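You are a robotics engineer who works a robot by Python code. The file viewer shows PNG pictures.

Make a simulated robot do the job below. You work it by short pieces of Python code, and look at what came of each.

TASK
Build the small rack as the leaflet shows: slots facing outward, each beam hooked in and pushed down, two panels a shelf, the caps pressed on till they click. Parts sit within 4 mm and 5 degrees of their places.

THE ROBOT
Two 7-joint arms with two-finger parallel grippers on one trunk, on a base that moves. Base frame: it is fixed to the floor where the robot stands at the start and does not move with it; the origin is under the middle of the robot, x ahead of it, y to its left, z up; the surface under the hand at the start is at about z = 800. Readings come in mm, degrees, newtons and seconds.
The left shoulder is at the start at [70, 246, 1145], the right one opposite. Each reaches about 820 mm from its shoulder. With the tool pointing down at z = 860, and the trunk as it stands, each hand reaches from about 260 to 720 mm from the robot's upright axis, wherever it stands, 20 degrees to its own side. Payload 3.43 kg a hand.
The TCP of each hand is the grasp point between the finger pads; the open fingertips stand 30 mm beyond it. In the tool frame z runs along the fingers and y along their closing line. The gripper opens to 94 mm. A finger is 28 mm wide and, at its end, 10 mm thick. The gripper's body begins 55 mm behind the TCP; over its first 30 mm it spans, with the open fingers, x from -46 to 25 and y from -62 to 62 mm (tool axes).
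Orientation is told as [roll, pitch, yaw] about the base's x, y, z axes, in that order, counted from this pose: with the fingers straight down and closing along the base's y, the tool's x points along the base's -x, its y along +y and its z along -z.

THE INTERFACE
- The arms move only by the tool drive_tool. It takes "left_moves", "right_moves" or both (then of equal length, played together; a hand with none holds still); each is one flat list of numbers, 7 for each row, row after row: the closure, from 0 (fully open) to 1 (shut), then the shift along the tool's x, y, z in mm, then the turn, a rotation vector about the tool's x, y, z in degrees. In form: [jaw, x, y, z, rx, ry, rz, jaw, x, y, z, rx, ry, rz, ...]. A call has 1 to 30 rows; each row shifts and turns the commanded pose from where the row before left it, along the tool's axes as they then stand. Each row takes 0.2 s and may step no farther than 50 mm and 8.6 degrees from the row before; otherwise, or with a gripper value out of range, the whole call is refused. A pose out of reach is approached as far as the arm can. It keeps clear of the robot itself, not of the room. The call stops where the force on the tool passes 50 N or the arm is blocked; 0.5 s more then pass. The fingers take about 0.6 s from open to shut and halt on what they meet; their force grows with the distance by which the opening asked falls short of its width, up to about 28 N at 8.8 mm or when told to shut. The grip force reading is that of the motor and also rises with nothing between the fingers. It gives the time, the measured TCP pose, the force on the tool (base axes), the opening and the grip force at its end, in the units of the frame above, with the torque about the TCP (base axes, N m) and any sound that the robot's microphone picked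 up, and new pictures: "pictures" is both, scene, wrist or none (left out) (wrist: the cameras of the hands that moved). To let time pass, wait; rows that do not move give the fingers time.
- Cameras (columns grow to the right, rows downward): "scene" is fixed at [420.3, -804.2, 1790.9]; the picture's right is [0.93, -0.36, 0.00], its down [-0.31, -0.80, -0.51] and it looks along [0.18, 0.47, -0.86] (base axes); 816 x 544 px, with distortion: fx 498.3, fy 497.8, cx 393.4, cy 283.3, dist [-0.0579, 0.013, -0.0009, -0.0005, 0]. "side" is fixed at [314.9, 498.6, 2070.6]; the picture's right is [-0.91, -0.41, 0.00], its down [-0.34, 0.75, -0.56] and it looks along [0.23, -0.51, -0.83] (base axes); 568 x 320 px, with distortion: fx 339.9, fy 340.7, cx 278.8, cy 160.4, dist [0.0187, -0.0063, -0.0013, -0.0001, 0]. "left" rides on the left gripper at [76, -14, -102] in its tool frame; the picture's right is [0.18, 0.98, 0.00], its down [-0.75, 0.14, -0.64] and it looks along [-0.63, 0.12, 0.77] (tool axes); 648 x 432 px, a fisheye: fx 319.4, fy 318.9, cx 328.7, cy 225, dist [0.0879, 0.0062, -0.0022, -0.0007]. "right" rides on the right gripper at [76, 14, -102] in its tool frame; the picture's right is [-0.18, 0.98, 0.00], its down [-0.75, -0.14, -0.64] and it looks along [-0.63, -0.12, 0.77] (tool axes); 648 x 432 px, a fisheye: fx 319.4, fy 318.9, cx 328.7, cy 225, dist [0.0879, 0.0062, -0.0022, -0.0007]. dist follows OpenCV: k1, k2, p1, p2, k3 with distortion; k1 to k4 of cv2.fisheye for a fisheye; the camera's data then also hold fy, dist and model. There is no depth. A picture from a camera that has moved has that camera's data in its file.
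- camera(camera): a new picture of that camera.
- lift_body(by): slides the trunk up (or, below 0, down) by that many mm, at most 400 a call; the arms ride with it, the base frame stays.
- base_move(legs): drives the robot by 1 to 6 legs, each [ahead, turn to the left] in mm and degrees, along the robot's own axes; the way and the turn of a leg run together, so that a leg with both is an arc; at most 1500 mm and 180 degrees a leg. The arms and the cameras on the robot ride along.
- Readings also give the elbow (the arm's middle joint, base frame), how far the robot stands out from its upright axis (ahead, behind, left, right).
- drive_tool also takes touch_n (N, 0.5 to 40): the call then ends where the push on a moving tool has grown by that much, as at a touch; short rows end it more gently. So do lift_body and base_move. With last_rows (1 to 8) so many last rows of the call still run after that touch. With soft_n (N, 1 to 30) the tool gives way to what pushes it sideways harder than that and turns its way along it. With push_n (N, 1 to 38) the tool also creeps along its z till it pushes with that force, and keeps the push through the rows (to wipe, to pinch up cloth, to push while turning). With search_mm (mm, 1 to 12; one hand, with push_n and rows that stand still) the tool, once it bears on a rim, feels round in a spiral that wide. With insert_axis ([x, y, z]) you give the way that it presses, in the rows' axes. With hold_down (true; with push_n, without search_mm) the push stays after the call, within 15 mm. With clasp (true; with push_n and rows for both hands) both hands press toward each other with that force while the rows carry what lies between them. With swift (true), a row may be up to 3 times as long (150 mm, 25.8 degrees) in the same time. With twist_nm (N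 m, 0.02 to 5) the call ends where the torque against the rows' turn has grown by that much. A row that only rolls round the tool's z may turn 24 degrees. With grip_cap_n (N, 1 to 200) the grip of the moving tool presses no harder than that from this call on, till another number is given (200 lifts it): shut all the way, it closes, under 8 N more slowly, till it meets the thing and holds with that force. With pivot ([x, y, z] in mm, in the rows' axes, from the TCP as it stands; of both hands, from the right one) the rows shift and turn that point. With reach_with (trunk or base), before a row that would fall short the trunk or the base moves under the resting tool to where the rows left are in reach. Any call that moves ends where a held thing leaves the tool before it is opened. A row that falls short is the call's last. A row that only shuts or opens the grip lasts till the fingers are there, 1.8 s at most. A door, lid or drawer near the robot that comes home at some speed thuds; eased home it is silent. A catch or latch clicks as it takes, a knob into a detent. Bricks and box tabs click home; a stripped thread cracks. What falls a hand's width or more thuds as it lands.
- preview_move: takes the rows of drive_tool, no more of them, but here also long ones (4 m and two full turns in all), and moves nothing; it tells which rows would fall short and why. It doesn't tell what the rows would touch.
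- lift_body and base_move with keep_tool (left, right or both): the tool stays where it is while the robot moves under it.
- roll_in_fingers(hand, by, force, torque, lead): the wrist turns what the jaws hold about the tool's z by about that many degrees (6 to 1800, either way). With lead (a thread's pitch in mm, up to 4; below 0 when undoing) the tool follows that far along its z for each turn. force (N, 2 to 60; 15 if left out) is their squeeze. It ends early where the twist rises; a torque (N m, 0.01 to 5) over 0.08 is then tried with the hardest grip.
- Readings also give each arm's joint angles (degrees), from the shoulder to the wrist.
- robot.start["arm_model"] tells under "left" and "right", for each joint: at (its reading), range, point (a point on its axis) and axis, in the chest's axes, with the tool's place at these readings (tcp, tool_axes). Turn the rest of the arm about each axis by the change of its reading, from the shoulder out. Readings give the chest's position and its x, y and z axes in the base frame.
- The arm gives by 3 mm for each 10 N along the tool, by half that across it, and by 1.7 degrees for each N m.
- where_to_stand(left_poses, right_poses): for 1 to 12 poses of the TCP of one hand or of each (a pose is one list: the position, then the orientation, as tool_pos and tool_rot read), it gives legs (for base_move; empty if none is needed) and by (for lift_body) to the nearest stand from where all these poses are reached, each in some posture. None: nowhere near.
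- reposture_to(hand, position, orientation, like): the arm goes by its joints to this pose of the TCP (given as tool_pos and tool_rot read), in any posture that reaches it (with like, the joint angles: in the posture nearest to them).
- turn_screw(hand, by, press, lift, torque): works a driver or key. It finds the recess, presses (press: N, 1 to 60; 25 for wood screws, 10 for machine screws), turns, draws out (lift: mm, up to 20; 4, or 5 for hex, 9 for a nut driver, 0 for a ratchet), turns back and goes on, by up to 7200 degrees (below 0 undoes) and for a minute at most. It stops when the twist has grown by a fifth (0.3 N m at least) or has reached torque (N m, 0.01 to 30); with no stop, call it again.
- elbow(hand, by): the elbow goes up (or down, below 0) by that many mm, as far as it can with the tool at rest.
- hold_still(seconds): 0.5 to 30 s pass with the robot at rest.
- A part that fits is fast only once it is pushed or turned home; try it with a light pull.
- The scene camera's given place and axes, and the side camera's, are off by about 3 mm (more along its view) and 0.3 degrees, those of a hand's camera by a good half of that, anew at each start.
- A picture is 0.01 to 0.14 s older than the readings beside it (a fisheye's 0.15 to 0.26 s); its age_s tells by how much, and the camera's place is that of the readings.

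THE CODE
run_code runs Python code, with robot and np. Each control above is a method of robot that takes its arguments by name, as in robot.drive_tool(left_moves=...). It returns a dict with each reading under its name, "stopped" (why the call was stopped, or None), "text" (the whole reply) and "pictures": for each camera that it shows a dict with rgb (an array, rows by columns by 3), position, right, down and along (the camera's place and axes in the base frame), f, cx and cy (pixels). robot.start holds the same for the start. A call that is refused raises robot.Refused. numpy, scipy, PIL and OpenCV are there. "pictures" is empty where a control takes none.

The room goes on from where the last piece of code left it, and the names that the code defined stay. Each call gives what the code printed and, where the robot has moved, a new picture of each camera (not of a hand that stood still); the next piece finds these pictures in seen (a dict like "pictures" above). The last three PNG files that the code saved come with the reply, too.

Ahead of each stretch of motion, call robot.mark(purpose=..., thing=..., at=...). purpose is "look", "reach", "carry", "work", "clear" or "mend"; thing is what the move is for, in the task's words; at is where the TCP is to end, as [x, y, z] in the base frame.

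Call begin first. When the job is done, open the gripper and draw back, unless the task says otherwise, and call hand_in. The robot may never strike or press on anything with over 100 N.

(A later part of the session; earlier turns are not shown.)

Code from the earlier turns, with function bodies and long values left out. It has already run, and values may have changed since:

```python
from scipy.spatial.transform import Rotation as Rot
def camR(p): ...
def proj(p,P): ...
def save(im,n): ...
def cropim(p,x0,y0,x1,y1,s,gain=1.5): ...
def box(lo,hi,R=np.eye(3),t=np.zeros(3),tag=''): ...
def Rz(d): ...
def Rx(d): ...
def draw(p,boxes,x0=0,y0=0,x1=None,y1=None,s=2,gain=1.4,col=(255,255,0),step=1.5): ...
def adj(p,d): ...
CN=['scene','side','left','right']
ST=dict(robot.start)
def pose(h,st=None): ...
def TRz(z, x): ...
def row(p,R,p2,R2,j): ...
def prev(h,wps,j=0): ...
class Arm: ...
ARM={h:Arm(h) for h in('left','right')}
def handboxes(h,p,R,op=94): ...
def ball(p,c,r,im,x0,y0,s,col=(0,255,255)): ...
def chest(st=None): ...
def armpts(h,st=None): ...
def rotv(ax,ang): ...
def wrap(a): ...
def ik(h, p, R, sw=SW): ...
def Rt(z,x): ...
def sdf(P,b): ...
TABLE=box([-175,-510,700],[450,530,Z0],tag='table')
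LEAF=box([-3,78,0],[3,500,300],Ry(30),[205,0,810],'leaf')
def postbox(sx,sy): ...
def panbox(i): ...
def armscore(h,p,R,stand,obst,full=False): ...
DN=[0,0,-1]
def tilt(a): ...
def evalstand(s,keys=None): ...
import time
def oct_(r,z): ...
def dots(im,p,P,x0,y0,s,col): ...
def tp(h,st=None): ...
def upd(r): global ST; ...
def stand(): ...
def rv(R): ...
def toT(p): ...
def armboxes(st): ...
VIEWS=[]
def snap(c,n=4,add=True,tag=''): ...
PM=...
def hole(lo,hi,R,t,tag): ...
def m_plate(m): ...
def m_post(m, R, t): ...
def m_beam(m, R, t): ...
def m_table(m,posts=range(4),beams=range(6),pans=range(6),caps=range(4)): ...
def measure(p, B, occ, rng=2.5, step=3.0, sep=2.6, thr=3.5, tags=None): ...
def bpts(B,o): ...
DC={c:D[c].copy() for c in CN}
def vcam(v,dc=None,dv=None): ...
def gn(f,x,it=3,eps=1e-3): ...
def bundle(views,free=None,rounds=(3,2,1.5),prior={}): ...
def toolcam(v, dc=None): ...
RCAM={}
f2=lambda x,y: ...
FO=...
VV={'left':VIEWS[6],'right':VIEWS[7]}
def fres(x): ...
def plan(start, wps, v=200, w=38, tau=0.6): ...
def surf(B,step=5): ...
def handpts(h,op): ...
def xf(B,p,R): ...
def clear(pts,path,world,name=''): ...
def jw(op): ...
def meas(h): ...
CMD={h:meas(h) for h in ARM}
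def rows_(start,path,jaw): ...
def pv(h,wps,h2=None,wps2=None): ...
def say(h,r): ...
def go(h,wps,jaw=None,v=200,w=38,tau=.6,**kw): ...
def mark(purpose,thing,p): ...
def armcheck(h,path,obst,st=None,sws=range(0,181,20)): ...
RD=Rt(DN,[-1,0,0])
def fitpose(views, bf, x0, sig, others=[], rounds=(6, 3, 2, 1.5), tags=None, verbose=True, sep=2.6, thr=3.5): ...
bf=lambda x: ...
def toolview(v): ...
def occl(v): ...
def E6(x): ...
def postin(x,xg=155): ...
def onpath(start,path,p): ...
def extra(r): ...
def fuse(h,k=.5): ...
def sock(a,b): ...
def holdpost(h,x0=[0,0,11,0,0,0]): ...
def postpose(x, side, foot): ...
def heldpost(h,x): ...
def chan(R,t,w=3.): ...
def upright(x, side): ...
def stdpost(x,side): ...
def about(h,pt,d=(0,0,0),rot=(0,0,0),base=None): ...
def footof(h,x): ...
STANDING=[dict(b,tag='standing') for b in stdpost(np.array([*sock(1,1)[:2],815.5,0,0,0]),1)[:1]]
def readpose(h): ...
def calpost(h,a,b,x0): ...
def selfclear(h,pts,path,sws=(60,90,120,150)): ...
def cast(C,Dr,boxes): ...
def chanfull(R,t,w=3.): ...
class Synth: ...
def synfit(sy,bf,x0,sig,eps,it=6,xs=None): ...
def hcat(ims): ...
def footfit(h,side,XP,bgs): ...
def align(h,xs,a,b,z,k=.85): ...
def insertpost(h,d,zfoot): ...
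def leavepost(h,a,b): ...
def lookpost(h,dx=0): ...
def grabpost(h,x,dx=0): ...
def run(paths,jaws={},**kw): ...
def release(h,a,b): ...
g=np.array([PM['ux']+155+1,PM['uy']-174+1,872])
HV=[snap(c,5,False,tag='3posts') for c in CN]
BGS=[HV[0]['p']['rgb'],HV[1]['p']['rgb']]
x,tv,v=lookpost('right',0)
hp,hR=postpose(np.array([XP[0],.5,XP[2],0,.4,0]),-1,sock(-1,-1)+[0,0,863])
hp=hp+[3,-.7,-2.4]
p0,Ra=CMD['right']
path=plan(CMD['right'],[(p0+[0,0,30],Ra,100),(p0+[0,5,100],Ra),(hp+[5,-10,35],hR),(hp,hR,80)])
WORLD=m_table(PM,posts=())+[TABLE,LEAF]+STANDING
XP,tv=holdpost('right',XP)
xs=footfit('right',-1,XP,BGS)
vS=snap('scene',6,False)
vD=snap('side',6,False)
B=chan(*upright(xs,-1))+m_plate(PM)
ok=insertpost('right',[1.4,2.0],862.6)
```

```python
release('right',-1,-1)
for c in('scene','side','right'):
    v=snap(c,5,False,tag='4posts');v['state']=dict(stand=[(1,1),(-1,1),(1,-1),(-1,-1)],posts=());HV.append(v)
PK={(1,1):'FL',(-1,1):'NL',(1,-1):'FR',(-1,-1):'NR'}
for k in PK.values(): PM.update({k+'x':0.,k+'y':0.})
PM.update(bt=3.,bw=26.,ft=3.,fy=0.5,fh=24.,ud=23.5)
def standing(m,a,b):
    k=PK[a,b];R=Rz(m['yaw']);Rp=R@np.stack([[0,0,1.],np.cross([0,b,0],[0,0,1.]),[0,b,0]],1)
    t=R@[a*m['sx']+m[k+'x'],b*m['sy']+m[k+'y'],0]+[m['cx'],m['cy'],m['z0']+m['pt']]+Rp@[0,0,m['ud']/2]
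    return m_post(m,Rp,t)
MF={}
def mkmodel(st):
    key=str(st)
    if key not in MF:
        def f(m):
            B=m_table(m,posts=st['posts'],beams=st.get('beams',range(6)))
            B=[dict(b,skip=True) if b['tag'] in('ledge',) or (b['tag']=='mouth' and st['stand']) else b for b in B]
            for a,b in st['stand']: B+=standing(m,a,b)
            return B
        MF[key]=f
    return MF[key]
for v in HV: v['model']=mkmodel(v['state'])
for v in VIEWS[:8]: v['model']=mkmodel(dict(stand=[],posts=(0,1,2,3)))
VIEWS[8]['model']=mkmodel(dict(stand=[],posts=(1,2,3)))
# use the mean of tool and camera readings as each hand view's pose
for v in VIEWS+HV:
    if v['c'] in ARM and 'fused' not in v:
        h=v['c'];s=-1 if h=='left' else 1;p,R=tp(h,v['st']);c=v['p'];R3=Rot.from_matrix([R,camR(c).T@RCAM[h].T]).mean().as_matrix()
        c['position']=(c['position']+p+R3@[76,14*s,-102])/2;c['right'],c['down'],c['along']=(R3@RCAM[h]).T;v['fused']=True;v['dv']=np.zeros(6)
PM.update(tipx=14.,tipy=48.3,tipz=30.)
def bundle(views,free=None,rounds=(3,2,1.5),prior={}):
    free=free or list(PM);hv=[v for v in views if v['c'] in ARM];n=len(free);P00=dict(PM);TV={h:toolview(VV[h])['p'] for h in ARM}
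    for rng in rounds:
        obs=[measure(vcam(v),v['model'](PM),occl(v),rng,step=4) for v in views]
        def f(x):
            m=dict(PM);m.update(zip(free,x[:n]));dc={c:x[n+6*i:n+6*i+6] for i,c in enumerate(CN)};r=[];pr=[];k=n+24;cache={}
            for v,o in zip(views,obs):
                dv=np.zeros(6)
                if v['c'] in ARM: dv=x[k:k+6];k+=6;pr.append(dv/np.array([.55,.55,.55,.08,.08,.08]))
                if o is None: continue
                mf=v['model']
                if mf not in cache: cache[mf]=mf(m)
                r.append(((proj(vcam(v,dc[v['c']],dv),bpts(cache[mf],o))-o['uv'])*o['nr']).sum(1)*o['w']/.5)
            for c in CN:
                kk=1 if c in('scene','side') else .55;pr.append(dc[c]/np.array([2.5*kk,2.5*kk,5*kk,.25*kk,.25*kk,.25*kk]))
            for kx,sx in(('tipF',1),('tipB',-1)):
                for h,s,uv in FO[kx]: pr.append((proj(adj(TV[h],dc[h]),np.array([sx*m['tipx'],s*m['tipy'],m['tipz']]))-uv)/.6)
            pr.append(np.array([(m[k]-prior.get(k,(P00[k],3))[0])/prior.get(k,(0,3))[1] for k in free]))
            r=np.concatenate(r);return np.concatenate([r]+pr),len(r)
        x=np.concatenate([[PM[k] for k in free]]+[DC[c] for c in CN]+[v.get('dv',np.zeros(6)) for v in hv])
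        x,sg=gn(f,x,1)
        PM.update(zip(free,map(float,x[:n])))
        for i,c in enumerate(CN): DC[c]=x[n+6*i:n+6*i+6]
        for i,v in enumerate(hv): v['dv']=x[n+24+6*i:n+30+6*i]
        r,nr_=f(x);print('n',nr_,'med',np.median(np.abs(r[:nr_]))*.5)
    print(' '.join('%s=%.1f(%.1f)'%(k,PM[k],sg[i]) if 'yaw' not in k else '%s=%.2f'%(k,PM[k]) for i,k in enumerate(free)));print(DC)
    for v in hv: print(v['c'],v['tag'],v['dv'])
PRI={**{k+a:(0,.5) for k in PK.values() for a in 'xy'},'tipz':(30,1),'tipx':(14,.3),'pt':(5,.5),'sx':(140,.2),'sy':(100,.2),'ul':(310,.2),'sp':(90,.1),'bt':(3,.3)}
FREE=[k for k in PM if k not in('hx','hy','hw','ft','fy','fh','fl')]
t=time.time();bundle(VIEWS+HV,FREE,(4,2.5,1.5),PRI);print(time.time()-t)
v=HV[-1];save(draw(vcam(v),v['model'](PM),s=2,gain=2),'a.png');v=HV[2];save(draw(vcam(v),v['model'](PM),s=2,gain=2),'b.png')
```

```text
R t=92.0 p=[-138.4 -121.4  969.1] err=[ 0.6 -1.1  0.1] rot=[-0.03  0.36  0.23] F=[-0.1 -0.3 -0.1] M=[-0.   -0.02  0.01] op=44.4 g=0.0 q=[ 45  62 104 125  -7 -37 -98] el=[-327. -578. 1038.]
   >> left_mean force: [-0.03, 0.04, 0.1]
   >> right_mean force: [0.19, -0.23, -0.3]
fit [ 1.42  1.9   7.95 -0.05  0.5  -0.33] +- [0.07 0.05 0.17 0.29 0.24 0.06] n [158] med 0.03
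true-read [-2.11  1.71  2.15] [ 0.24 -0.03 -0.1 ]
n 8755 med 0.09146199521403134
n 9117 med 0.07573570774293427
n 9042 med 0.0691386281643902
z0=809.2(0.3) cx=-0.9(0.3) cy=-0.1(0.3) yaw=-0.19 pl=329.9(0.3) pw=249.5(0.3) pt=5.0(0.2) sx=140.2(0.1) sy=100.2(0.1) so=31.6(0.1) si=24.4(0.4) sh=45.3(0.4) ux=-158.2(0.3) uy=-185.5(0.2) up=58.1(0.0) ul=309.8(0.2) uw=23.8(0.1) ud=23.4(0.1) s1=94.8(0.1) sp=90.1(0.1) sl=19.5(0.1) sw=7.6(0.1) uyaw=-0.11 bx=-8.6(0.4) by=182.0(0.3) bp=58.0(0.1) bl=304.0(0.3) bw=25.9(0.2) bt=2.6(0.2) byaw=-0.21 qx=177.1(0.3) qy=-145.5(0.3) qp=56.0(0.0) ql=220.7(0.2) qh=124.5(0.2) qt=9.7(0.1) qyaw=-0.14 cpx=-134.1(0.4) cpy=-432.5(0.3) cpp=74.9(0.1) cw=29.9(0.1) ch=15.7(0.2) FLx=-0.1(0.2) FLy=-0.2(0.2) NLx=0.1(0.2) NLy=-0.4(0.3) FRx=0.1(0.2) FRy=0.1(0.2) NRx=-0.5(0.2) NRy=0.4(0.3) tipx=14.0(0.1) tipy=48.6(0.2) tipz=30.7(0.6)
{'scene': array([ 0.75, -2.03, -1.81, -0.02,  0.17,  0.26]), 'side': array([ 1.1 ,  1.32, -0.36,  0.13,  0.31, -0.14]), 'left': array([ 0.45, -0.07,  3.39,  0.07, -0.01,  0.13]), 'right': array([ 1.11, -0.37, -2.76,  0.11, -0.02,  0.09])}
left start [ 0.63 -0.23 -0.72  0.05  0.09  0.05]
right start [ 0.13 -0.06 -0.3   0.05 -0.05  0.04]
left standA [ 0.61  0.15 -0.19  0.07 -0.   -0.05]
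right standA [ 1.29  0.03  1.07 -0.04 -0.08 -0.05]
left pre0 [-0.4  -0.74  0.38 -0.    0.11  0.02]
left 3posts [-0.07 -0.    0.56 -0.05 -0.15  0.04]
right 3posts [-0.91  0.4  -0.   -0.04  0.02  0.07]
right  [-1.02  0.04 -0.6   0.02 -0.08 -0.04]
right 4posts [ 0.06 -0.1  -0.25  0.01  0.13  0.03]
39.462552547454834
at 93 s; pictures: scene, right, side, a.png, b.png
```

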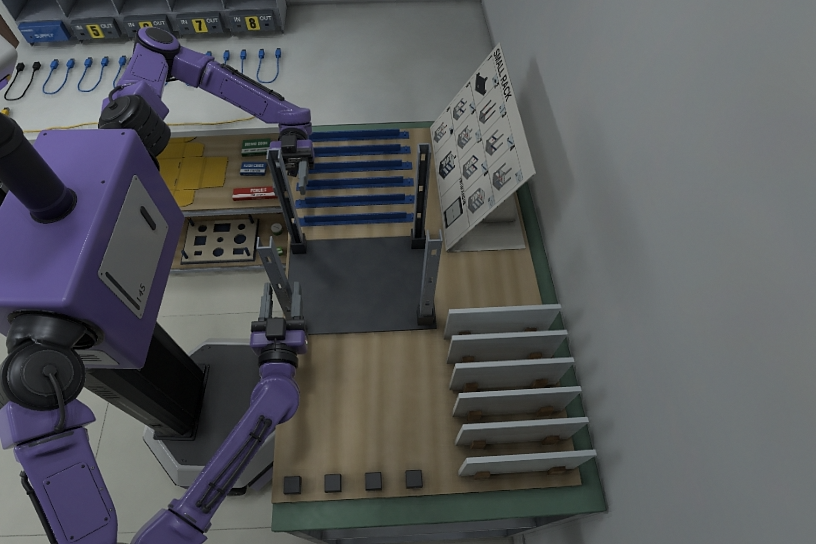

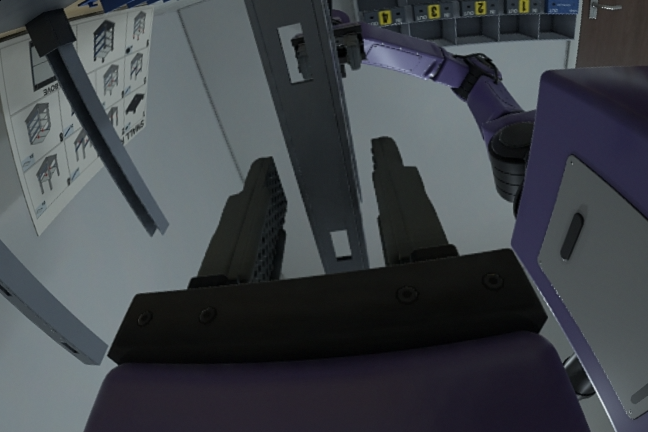

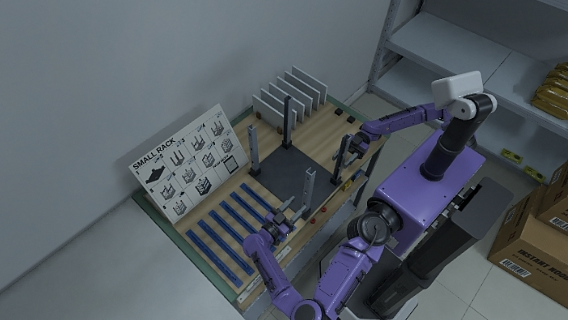

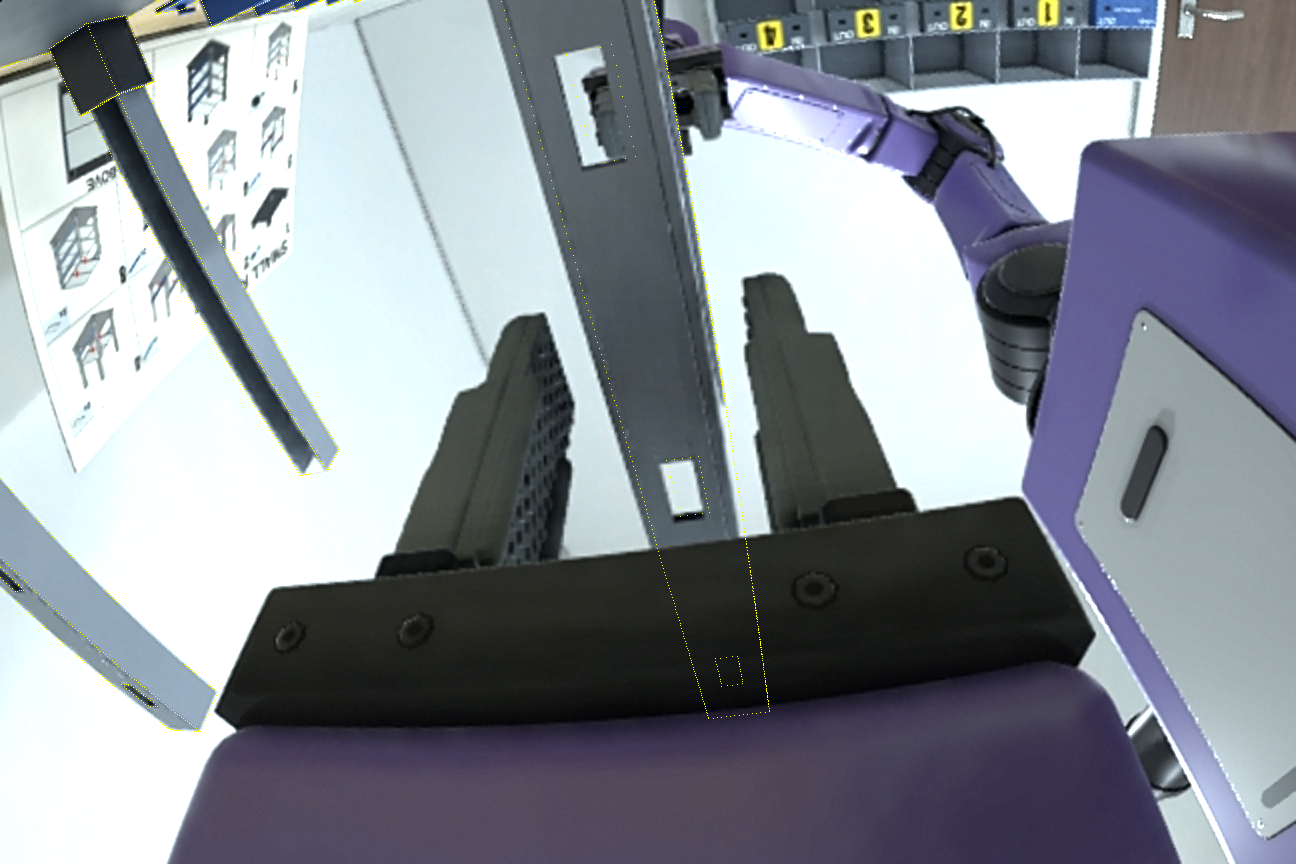

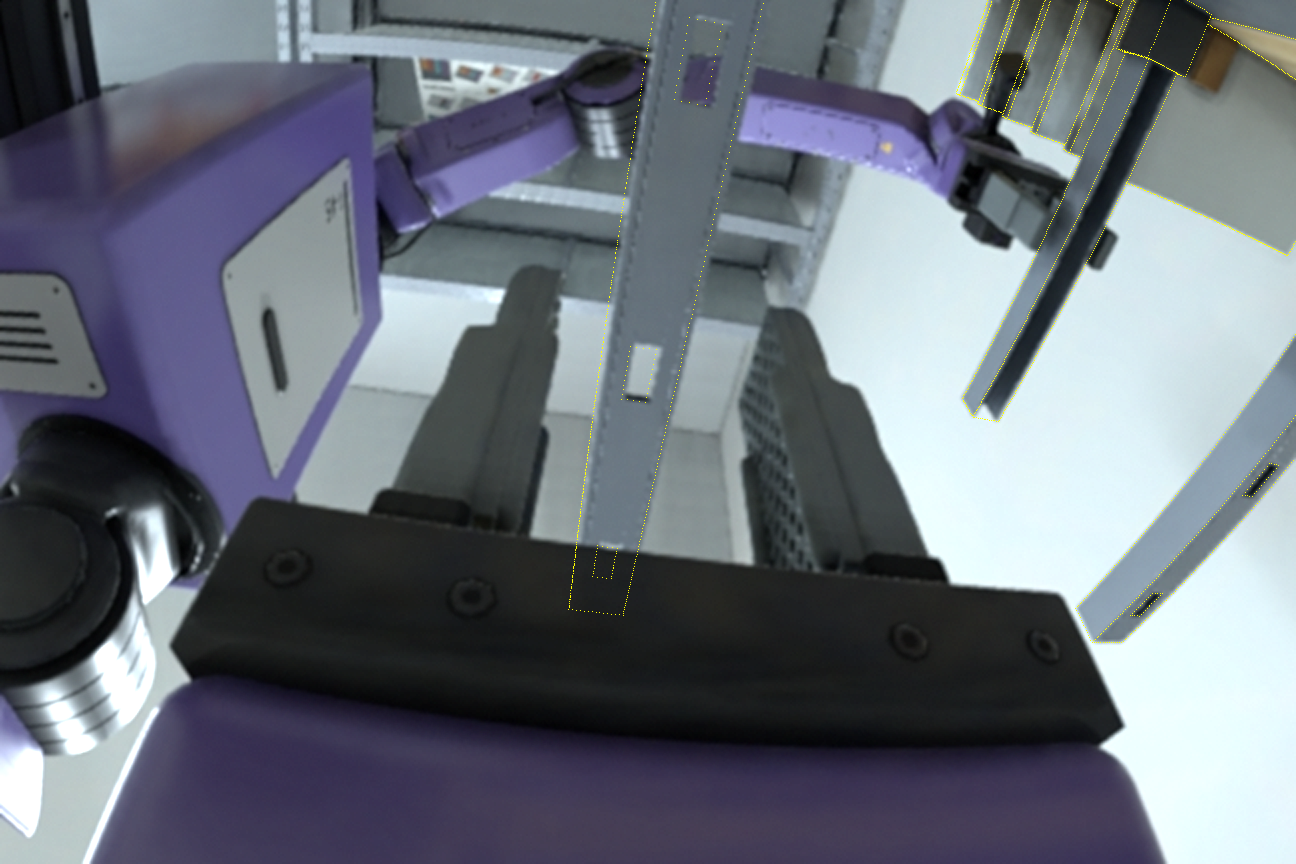

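```python
def selfloc(v,B=None,rounds=(7,5,3,2),sig=(1.5,1.5,1.5,.15,.15,.15),tags=None):
    B=B or v['model'](PM);x=np.zeros(6);oc=occl(v)
    for rng in rounds:
        o=measure(vcam(v,None,x),B,oc,rng,step=3,tags=tags,sep=max(2.6,rng*.8))
        def f(x):
            r=((proj(vcam(v,None,x),bpts(B,o))-o['uv'])*o['nr']).sum(1)*o['w']/(.5 if rng<4 else 2);return np.concatenate([r,x/np.array(sig)]),len(r)
        x,sg=gn(f,x,2)
    v['dv']=x;return x,sg
for v in VIEWS+HV:
    if v['c'] in ARM: print(v['c'],v['tag'],selfloc(v)[0])
bundle(VIEWS+HV,FREE,(2,1.5),PRI)
v=HV[-1];save(draw(vcam(v),v['model'](PM),s=2,gain=2),'a.png')
```

```text
left start [ 0.69 -0.37 -0.78  0.03  0.08  0.06]
right start [ 0.28  0.25 -0.29  0.09 -0.07  0.03]
left standA [ 0.78  0.46 -0.06  0.11 -0.02 -0.05]
right standA [ 2.16 -0.8   1.37 -0.14 -0.13 -0.08]
left pre0 [-0.45 -0.92  0.39 -0.04  0.12 -0.01]
left 3posts [-2.13  0.47  1.09 -0.09  0.05  0.01]
right 3posts [ 1.54  0.52  0.75 -0.21 -0.04 -0.08]
right  [-1.02  0.08 -0.61  0.04 -0.08 -0.03]
right 4posts [ 2.53 -1.21  0.66 -0.13 -0.19 -0.11]
n 9539 med 0.07014992764171947
n 9401 med 0.06918630334956263
z0=809.0(0.3) cx=0.4(0.3) cy=-0.2(0.3) yaw=-0.19 pl=329.9(0.3) pw=249.4(0.3) pt=5.0(0.1) sx=140.1(0.1) sy=100.2(0.1) so=31.6(0.1) si=24.3(0.4) sh=45.1(0.4) ux=-157.0(0.3) uy=-185.6(0.2) up=58.1(0.0) ul=309.9(0.2) uw=23.9(0.1) ud=23.3(0.1) s1=95.0(0.1) sp=90.0(0.1) sl=19.5(0.1) sw=7.6(0.0) uyaw=-0.10 bx=-7.4(0.4) by=182.0(0.3) bp=58.0(0.1) bl=304.0(0.3) bw=25.9(0.2) bt=2.5(0.2) byaw=-0.19 qx=178.3(0.3) qy=-145.6(0.3) qp=56.0(0.0) ql=220.6(0.2) qh=124.4(0.2) qt=9.7(0.1) qyaw=-0.13 cpx=-132.9(0.3) cpy=-432.5(0.3) cpp=75.0(0.1) cw=29.9(0.1) ch=15.7(0.2) FLx=0.0(0.2) FLy=-0.2(0.2) NLx=0.1(0.2) NLy=-0.6(0.3) FRx=0.2(0.2) FRy=0.2(0.2) NRx=0.1(0.2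) NRy=-0.1(0.3) tipx=13.9(0.1) tipy=48.1(0.2) tipz=29.7(0.6)
{'scene': array([ 2.47, -1.85, -1.41, -0.01,  0.15,  0.27]), 'side': array([ 0.5 ,  1.76,  0.71,  0.16,  0.3 , -0.15]), 'left': array([0.18, 0.28, 4.2 , 0.05, 0.06, 0.12]), 'right': array([ 1.38, -0.23, -1.96,  0.02, -0.08,  0.05])}
left start [ 0.33 -0.19 -0.68  0.05  0.02  0.05]
right start [-0.13 -0.03 -0.25  0.05 -0.01  0.07]
left standA [ 0.6   0.31 -0.03  0.06 -0.06 -0.05]
right standA [ 1.51  0.13  1.05 -0.04 -0.04 -0.02]
left pre0 [-0.42 -0.47  0.59 -0.02  0.05 -0.  ]
left 3posts [-0.7   0.18  0.35 -0.06 -0.    0.04]
right 3posts [-0.22  0.4  -0.02 -0.11  0.06  0.01]
right  [-1.05  0.46 -0.41  0.03 -0.02 -0.  ]
right 4posts [ 0.2  -0.58 -0.42  0.04 -0.02 -0.01]
at 93 s; pictures: a.png
```

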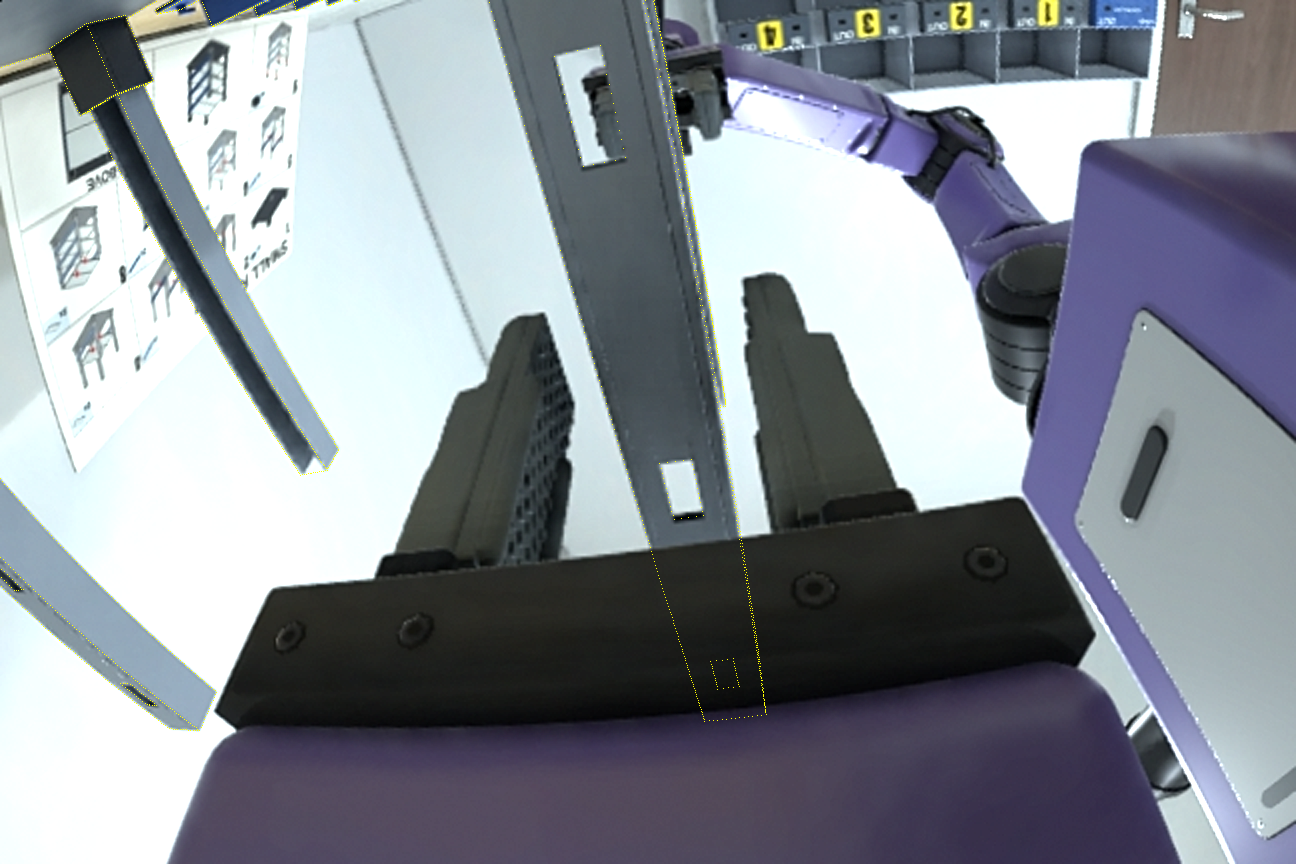

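```python
PM.update(bt=3.,bw=26.,ft=3.,fy=0.5,fh=24.,fl=250.,bl=304.,ud=23.6)
Z0=PM['z0'];TABLE=box([-175,-510,700],[450,530,Z0],tag='table')
STANDING=[dict(standing(PM,a,b)[0],tag='standing') for a,b in PK]
PANS=[dict(b,tag='panel') for b in m_table(PM,(),(),range(6),())if b['tag']=='panel']
RF=Rt(DN,[1,0,0]);RLh=Rt([0,-1,0],[-1,0,0]);RS=Rt([1,0,0],[0,1,0])
OB=[TABLE]+STANDING
for stB in[(-484,-83,24,1250)]:
    print('left');armcheck('left',[([-62,182,845],RD),([-62,472,845],RD),([-70,63,1175],RLh)],OB,stB)
    print('right beams');armcheck('right',[([-10,30,1207],RD),([0,-142,1190],RD),([0,-142,941],RD),([0,-113,935],RD),([0,142,1190],RF),([0,142,941],RF),([0,113,935],RF),([0,113,1025],RF),([0,113,1115],RF)],OB,stB)
    print('panels');armcheck('right',[([263,-146,935],RF),([263,-426,935],RF),([263,-146,1080],RF),([0,-25,1170],RS),([0,-25,912],RS),([-125,-25,912],RS),([-165,-25,912],RS),([0,-25,1092],RS),([-125,-25,1092],RS),([-125,-25,1170],RS),([-165,-25,1092],RS)],OB,stB)
```

```text
left
[-62 182 845] best 47 sw 78.0 [ 62  25  92  84 -87 -93  65] ok sw (np.float64(18.0), np.float64(174.0))
[-62 472 845] best 37 sw 78.0 [ 60  35 109  51 -83 -90  17] ok sw (np.float64(-30.0), np.float64(174.0))
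[ -70   63 1175] best 48 sw 84.0 [ 77  38  95  96   9 -67  15] ok sw (np.float64(36.0), np.float64(174.0))
right beams
[ -10   30 1207] best 47 sw 108.0 [ 120   31   78   96  -28 -111  123] ok sw (np.float64(72.0), np.float64(174.0))
[   0 -142 1190] best 25 sw 96.0 [ 124   65   75  119   69  120 -144] ok sw (np.float64(72.0), np.float64(138.0))
[   0 -142  941] best 24 sw 78.0 [  45   64  118  120   34  107 -139] ok sw (np.float64(60.0), np.float64(174.0))
[   0 -113  935] best 27 sw 78.0 [  52   59  111  116   34  106 -135] ok sw (np.float64(54.0), np.float64(174.0))
[   0  142 1190] best 32 sw 96.0 [105  10  91  70  60 122  44] ok sw (np.float64(60.0), np.float64(174.0))
[  0 142 941] best 33 sw 84.0 [76 10 89 71 48 99 55] ok sw (np.float64(54.0), np.float64(174.0))
[  0 113 935] best 39 sw 84.0 [75 16 89 79 47 99 57] ok sw (np.float64(42.0), np.float64(174.0))
[   0  113 1025] best 41 sw 90.0 [ 87  18  88  83  54 105  56] ok sw (np.float64(42.0), np.float64(174.0))
[   0  113 1115] best 40 sw 96.0 [ 99  18  87  83  62 111  52] ok sw (np.float64(54.0), np.float64(174.0))
panels
[ 263 -146  935] best 23 sw 66.0 [ 68  28 120  37  31 103  -4] ok sw (np.float64(-30.0), np.float64(174.0))
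[ 263 -426  935] best 20 sw 78.0 [ 64  54 119  35  45  98 -28] ok sw (np.float64(-30.0), np.float64(174.0))
[ 263 -146 1080] best 31 sw 72.0 [ 83  34 111  46  32 122  -9] ok sw (np.float64(42.0), np.float64(174.0))
[   0  -25 1170] best 8 sw 12.0 [  7   9 137 135 -95  97 -73] ok sw (np.float64(-6.0), np.float64(174.0))
[  0 -25 912] best 11 sw 12.0 [  -5   17  134  101 -108   85  -20] ok sw (np.float64(-6.0), np.float64(30.0))
[-125  -25  912] best 37 sw 12.0 [   1   23  107  106 -124  121  -36] ok sw (np.float64(-30.0), np.float64(36.0))
[-165  -25  912] best 34 sw -6.0 [ -11   18  112  106  124 -114 -138] ok sw (np.float64(-30.0), np.float64(24.0))
[   0  -25 1092] best 12 sw 156.0 [127  -8  33 129   0 133  26] ok sw (np.float64(-12.0), np.float64(174.0))
[-125  -25 1092] best 5 sw 30.0 [  22   24   98  134 -137  152  -88] ok sw (np.float64(24.0), np.float64(30.0))
[-125  -25 1170] best 2 sw 24.0 [  19   15  107  141 -133  142  -98] ok sw (np.float64(24.0), np.float64(174.0))
[-165  -25 1092] best -30 sw 18.0 [  13   19   97  134 -144  147  -87] ok sw None
at 93 s; pictures: none, as the robot has not moved
```

```python
p,R=CMD['right'];st=stand();turn=24-st[2];c=np.array([st[0],st[1],0])
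HW=np.array([-6,30,1262.]);pre=c+Rz(-turn)@(HW-c)-[0,0,107];Rpre=Rz(-turn)@RD
path=plan(CMD['right'],[(p+[0,-50,0],R,120),(pre,Rpre)],v=220,w=40)
WORLD=m_table(PM,posts=())+[TABLE,LEAF]+STANDING
clear(handpts('right',44),path,WORLD,'hand');pv('right',path);armcheck('right',path[::4],OB);print(pre,turn)
mark('clear','upright',pre)
r=run({'right':path},{'right':[jw(44)]*5+[jw(26)]});fuse('right')
```

```text
clear hand 23 {'standing': (8.6, 1, [-14.0, 22.0, 25.0])}
preview right every row is in reach
[-139. -125.  969.] best 18 sw 66.0 [ 22  57 128 125 131  43  78] ok sw (np.float64(54.0), np.float64(174.0))
[-129. -173.  983.] best 13 sw 78.0 [ 24  70 130 130 141  38  83] ok sw (np.float64(72.0), np.float64(174.0))
[-100. -181. 1025.] best 2 sw 96.0 [106  77  61 141 109  14 168] ok sw (np.float64(78.0), np.float64(174.0))
[ -70. -189. 1066.] best 5 sw 66.0 [  50   56  140  139   52   81 -153] ok sw (np.float64(60.0), np.float64(150.0))
[ -41. -197. 1108.] best 22 sw 72.0 [  80   44  123  121   47  114 -143] ok sw (np.float64(48.0), np.float64(156.0))
[ -13. -204. 1148.] best 45 sw 102.0 [ 119   33   86   96  -27 -118  124] ok sw (np.float64(72.0), np.float64(174.0))
[  -8.24 -205.2  1155.  ] 27.73338843776335
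R t=97.6 p=[  -8.9 -208.5 1156. ] err=[-0.7 -3.2  1. ] rot=[ 0.17 -0.54  0.13] F=[-0.6  0.5  0.4] M=[-0.04  0.02  0.03] op=26.6 g=0.0 q=[ 136   27   64   91  -16 -107  113] el=[-243. -453. 1332.]
at 98 s; pictures: scene, right, side
```

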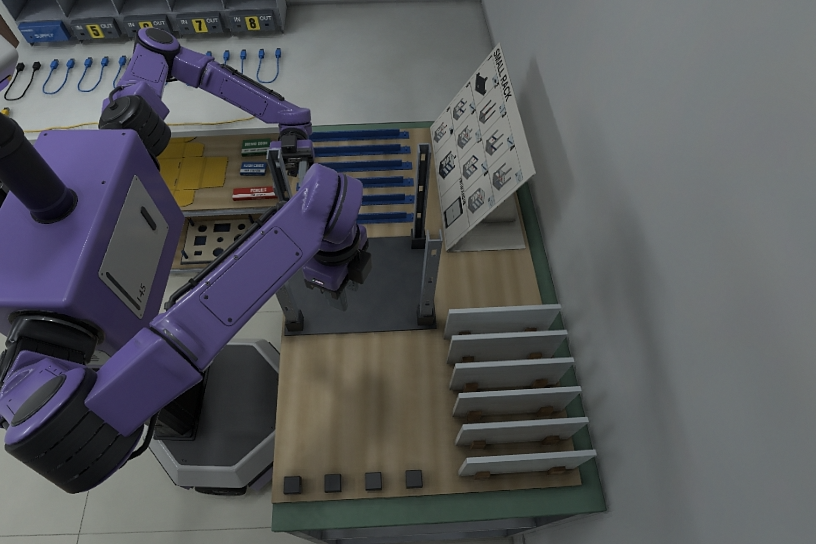

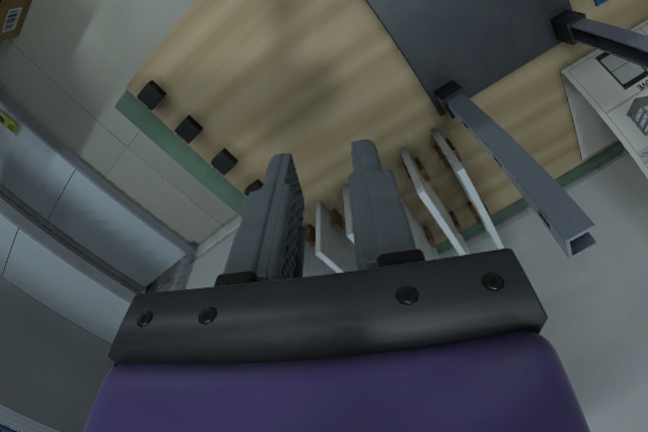

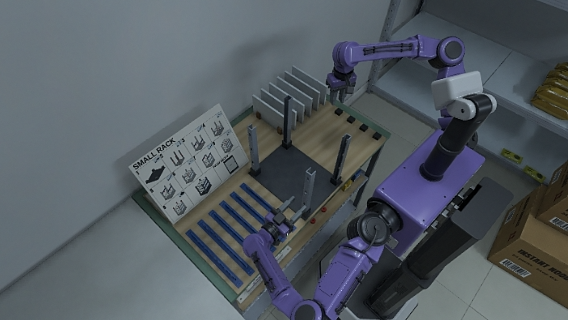

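```python
def fuse(h,k=.75):
    p,R=readpose(h);c,Rc=CMD[h];CMD[h]=(c+k*(p-c),Rot.from_rotvec(k*rv(R@Rc.T),degrees=True).as_matrix()@Rc)
mark('reach','beam',HW)
r=upd(robot.lift_body(by=105));extra(r)
r=upd(robot.base_move(legs=[[0,float(turn)]]));extra(r)
print(stand(),ST['trunk travel left (down, up)'])
for h in ARM: CMD[h]=readpose(h);say(h,r)
g=np.array([-68,PM['by'],872.])
wl=[(np.array([-235,330,1060.]),CMD['left'][1]),(np.array([-100,230,960.]),RD),(g,RD),(g-[0,0,28],RD),(np.array([-62,200,1150.]),Rx(-60)@RD),(np.array([-66,63,1175.]),RLh)]
pv('left',wl)
RS20=Rz(15)@RS
for X,z in[(0,912),(-125,912),(0,1002),(-125,1002),(0,1092),(-125,1092)]:
    w=[(np.array([0,142,1190.]),Rz(-90)@RD),(np.array([0,142,1190.]),RF),(np.array([263,-146,1190.]),RF),(np.array([263,-146,935.]),RF),(np.array([263,-146,1080.]),RF),(np.array([X+60,-25,1190.]),RS),(np.array([X,-25,1170.]),RS),(np.array([X,-25,z]),RS),(np.array([X-35,-25,z]),RS)]
    print(X,z,end=' ');pv('right',w)
```

```text
(np.float64(-484.17626073468745), np.float64(-82.3485733451591), np.float64(24.47135816362293), np.float64(1252.3)) [-833.0, 7.0]
L t=101.8 p=[-304.1  307.7 1072.2] err=[ 0.1 -0.3 -0.4] rot=[-0.06 -0.02  0.01] F=[ 0.3 -0.3  0.8] M=[ 0.02 -0.03 -0.02] op=44.6 g=0.0 q=[107 106  44 117  15 -85 -92] el=[-690.  406. 1216.]
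R t=101.8 p=[  -6.4   31.5 1260.1] err=[ 0.2 -0.3 -0.9] rot=[ 0.07 -0.06 -0.03] F=[-0.3  0.5  0.3] M=[-0.03  0.01  0.  ] op=26.6 g=0.0 q=[ 136   27   65   91  -16 -108  113] el=[ -94. -293. 1436.]
preview left every row is in reach
0 912 preview right right hand would fall short: row 2, 3, 4, 5, 6, 7, 8, 9 (row 2: the arm would meet the robot's body; short by 0.0 mm and 86.0 degrees; another posture of the arm reaches the last pose; with reach_with the robot looks for a place from which the rows are in reach)
-125 912 preview right right hand would fall short: row 2, 3, 4, 5, 6, 7, 8, 9 (row 2: the arm would meet the robot's body; short by 0.0 mm and 86.0 degrees; another posture of the arm reaches the last pose; with reach_with the robot looks for a place from which the rows are in reach)
0 1002 preview right right hand would fall short: row 2, 3, 4, 5, 6, 7, 8, 9 (row 2: the arm would meet the robot's body; short by 0.0 mm and 86.0 degrees; another posture of the arm reaches the last pose; with reach_with the robot looks for a place from which the rows are in reach)
-125 1002 preview right right hand would fall short: row 2, 3, 4, 5, 6, 7, 8, 9 (row 2: the arm would meet the robot's body; short by 0.0 mm and 86.0 degrees; another posture of the arm reaches the last pose; with reach_with the robot looks for a place from which the rows are in reach)
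0 1092 preview right right hand would fall short: row 2, 3, 4, 5, 6, 7, 8, 9 (row 2: the arm would meet the robot's body; short by 0.0 mm and 86.0 degrees; another posture of the arm reaches the last pose; with reach_with the robot looks for a place from which the rows are in reach)
-125 1092 preview right right hand would fall short: row 2, 3, 4, 5, 6, 7, 8, 9 (row 2: the arm would meet the robot's body; short by 0.0 mm and 86.0 degrees; the last pose is in reach with the trunk moved by -300.0 mm; with reach_with the robot looks for a place from which the rows are in reach)
at 102 s; pictures: scene, right, left, side
```

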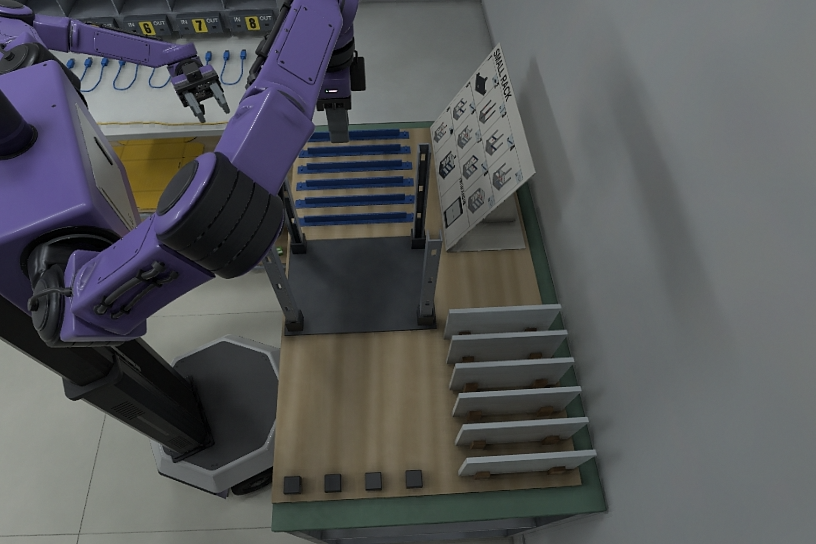

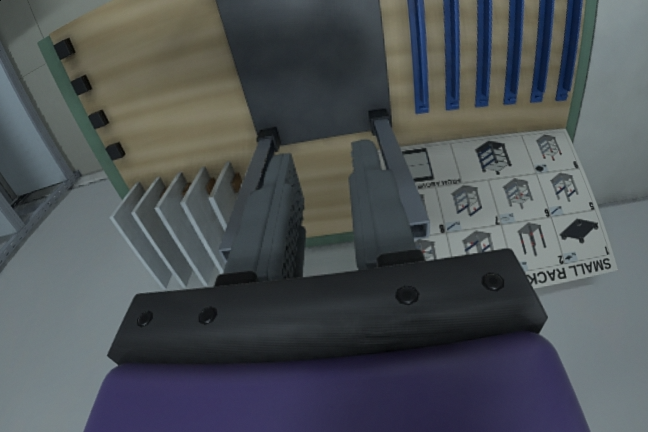

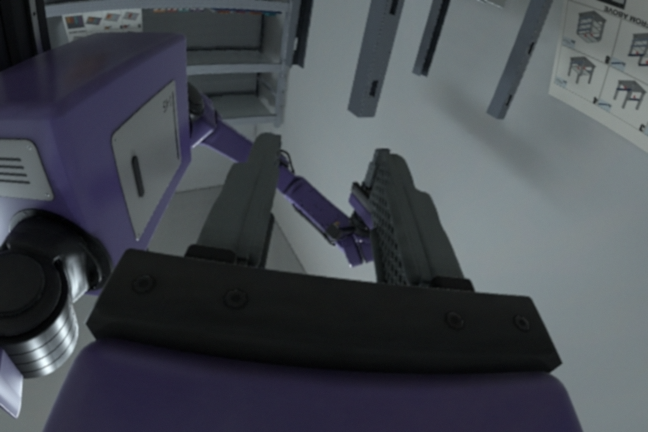

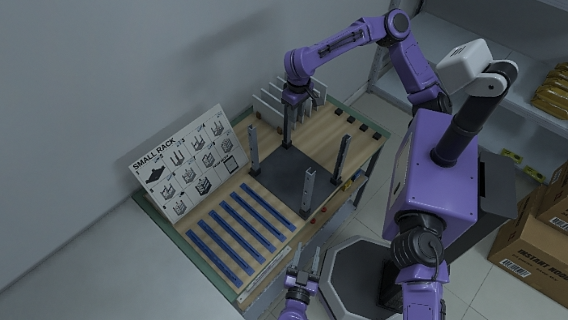

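```python
A=np.array
w=[(A([0,30,1207.]),RD),(A([0,-142,1190.]),RD),(A([0,-142,941.]),RD),(A([0,-113,935.]),RD),(A([0,-113,1190.]),RD),(A([0,30,1207.]),RD),(A([0,90,1200.]),Rz(90)@RD),(A([0,142,1190.]),RF),(A([0,142,941.]),RF),(A([0,113,935.]),RF),(A([0,113,1190.]),RF)]
pv('right',w)
for X,z in[(0,912),(-125,912),(0,1002),(-125,1002),(0,1092),(-125,1092)]:
  for Rs,nm in[(RS,'x=+Y'),(Rz(15)@RS,'yaw15'),(Rx(180)@RS,'x=-Y')]:
    w=[(A([0,90,1190.]),Rz(90)@RD),(A([0,142,1190.]),RF),(A([263,-146,1190.]),RF),(A([263,-146,935.]),RF),(A([263,-146,1080.]),RF),(A([X+60,-25,1190.]),Rs),(A([X,-25,1170.]),Rs),(A([X,-25,z]),Rs),(A([X-35,-25,z]),Rs)]
    print(X,z,nm,end=' ');pv('right',w)
```

```text
preview right every row is in reach
0 912 x=+Y preview right every row is in reach
0 912 yaw15 preview right every row is in reach
0 912 x=-Y preview right every row is in reach
-125 912 x=+Y preview right right hand would fall short: row 8, 9 (row 8: the arm would meet the robot's body; short by 260.0 mm and 0.0 degrees; another posture of the arm reaches the last pose; with reach_with the robot looks for a place from which the rows are in reach)
-125 912 yaw15 preview right right hand would fall short: row 6, 7, 8, 9 (row 6: joint 4 at its end (1 is at the shoulder); short by 51.0 mm and 18.0 degrees; another posture of the arm reaches the last pose; with reach_with the robot looks for a place from which the rows are in reach)
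-125 912 x=-Y preview right right hand would fall short: row 6, 7, 8, 9 (row 6: joint 4 at its end (1 is at the shoulder); short by 116.0 mm and 38.0 degrees; another posture of the arm reaches the last pose; with reach_with the robot looks for a place from which the rows are in reach)
0 1002 x=+Y preview right every row is in reach
0 1002 yaw15 preview right every row is in reach
0 1002 x=-Y preview right every row is in reach
-125 1002 x=+Y preview right right hand would fall short: row 8, 9 (row 8: the arm would meet the robot's body; short by 170.0 mm and 0.0 degrees; another posture of the arm reaches the last pose; with reach_with the robot looks for a place from which the rows are in reach)
-125 1002 yaw15 preview right right hand would fall short: row 6, 7, 8, 9 (row 6: joint 4 at its end (1 is at the shoulder); short by 51.0 mm and 18.0 degrees; another posture of the arm reaches the last pose; with reach_with the robot looks for a place from which the rows are in reach)
-125 1002 x=-Y preview right right hand would fall short: row 6, 7, 8, 9 (row 6: joint 4 at its end (1 is at the shoulder); short by 116.0 mm and 38.0 degrees; another posture of the arm reaches the last pose; with reach_with the robot looks for a place from which the rows are in reach)
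0 1092 x=+Y preview right every row is in reach
0 1092 yaw15 preview right every row is in reach
0 1092 x=-Y preview right every row is in reach
-125 1092 x=+Y preview right right hand would fall short: row 8, 9 (row 8: the arm would meet the robot's body; short by 80.0 mm and 0.0 degrees; the last pose is in reach with the trunk moved by -300.0 mm; with reach_with the robot looks for a place from which the rows are in reach)
-125 1092 yaw15 preview right right hand would fall short: row 6, 7, 8, 9 (row 6: joint 4 at its end (1 is at the shoulder); short by 51.0 mm and 18.0 degrees; the last pose is in reach with the trunk moved by -350.0 mm; with reach_with the robot looks for a place from which the rows are in reach)
-125 1092 x=-Y preview right right hand would fall short: row 6, 7, 8, 9 (row 6: joint 4 at its end (1 is at the shoulder); short by 116.0 mm and 38.0 degrees; the last pose is in reach with the trunk moved by -300.0 mm; with reach_with the robot looks for a place from which the rows are in reach)
at 102 s; pictures: scene, side
```

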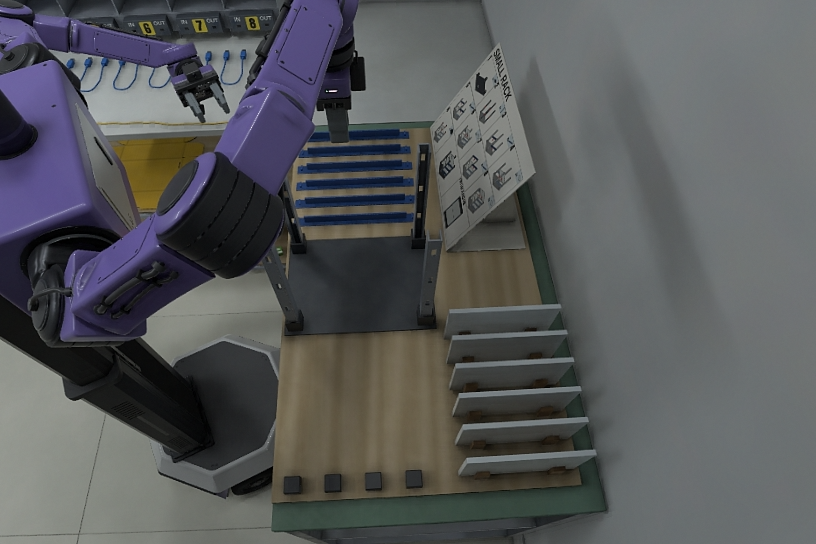

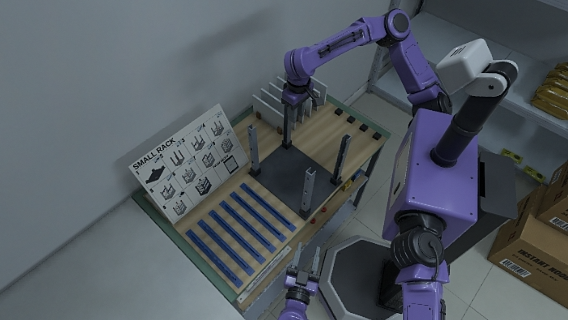

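```python
RB=Rz(PM['byaw'])@RD
g=A([-100,200,885.])
Rm=CMD['left'][1]@Rot.from_rotvec(.75*rv(CMD['left'][1].T@RB),degrees=True).as_matrix()
path=plan(CMD['left'],[(A([-150,255,975.]),Rm),(g,RB)],v=200,w=40)
clear(handpts('left',44),path,WORLD,'hand');pv('left',path);armcheck('left',path[::4],OB)
mark('reach','beam',[-64,182,844])
r=run({'left':path},{'left':jw(22)});fuse('left')
ALL4=list(PK)
vB=snap('left',8,False);vB['model']=mkmodel(dict(stand=ALL4,posts=()));print(selfloc(vB))
save(draw(vcam(vB),vB['model'](PM),s=2.2,gain=2),'a.png');save(cropim(vB['p'],200,0,560,150,4,2.5),'b.png')
```

```text
clear hand 17 {'ledge': (22.3, 16, [-14.0, -22.0, 30.0])}
preview left every row is in reach
[-302.  307. 1071.] best 26 sw 168.0 [ 141   43  -27  118   79 -106 -134] ok sw (np.float64(12.0), np.float64(174.0))
[-253.  290. 1040.] best 17 sw 162.0 [ 148   39  -23  127 -145   69    6] ok sw (np.float64(0.0), np.float64(174.0))
[-193.  270. 1003.] best 13 sw 96.0 [ 80  86  78 130  89  41 153] ok sw (np.float64(90.0), np.float64(174.0))
[-135.  238.  947.] best 26 sw 72.0 [ 47  53 116 117 -89 -90  51] ok sw (np.float64(48.0), np.float64(174.0))
[-100.  200.  885.] best 45 sw 72.0 [  57   33  101   97  -86 -103   70] ok sw (np.float64(24.0), np.float64(174.0))
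L t=105.7 p=[-99.7 196.3 887.1] err=[ 0.3 -3.7  2.1] rot=[ 0.1  -0.1  -0.11] F=[ 0.2  0.8 -0.1] M=[-0.02 -0.03  0.  ] op=22.4 g=0.1 q=[ 93  27  57  97 -72 -69  64] el=[-322.  379. 1250.]
(array([-0.71, -0.97,  0.74, -0.32,  0.04,  0.02]), array([0.12, 0.11, 0.07, 0.04, 0.03, 0.03]))
at 106 s; pictures: scene, left, side, a.png, b.png
```

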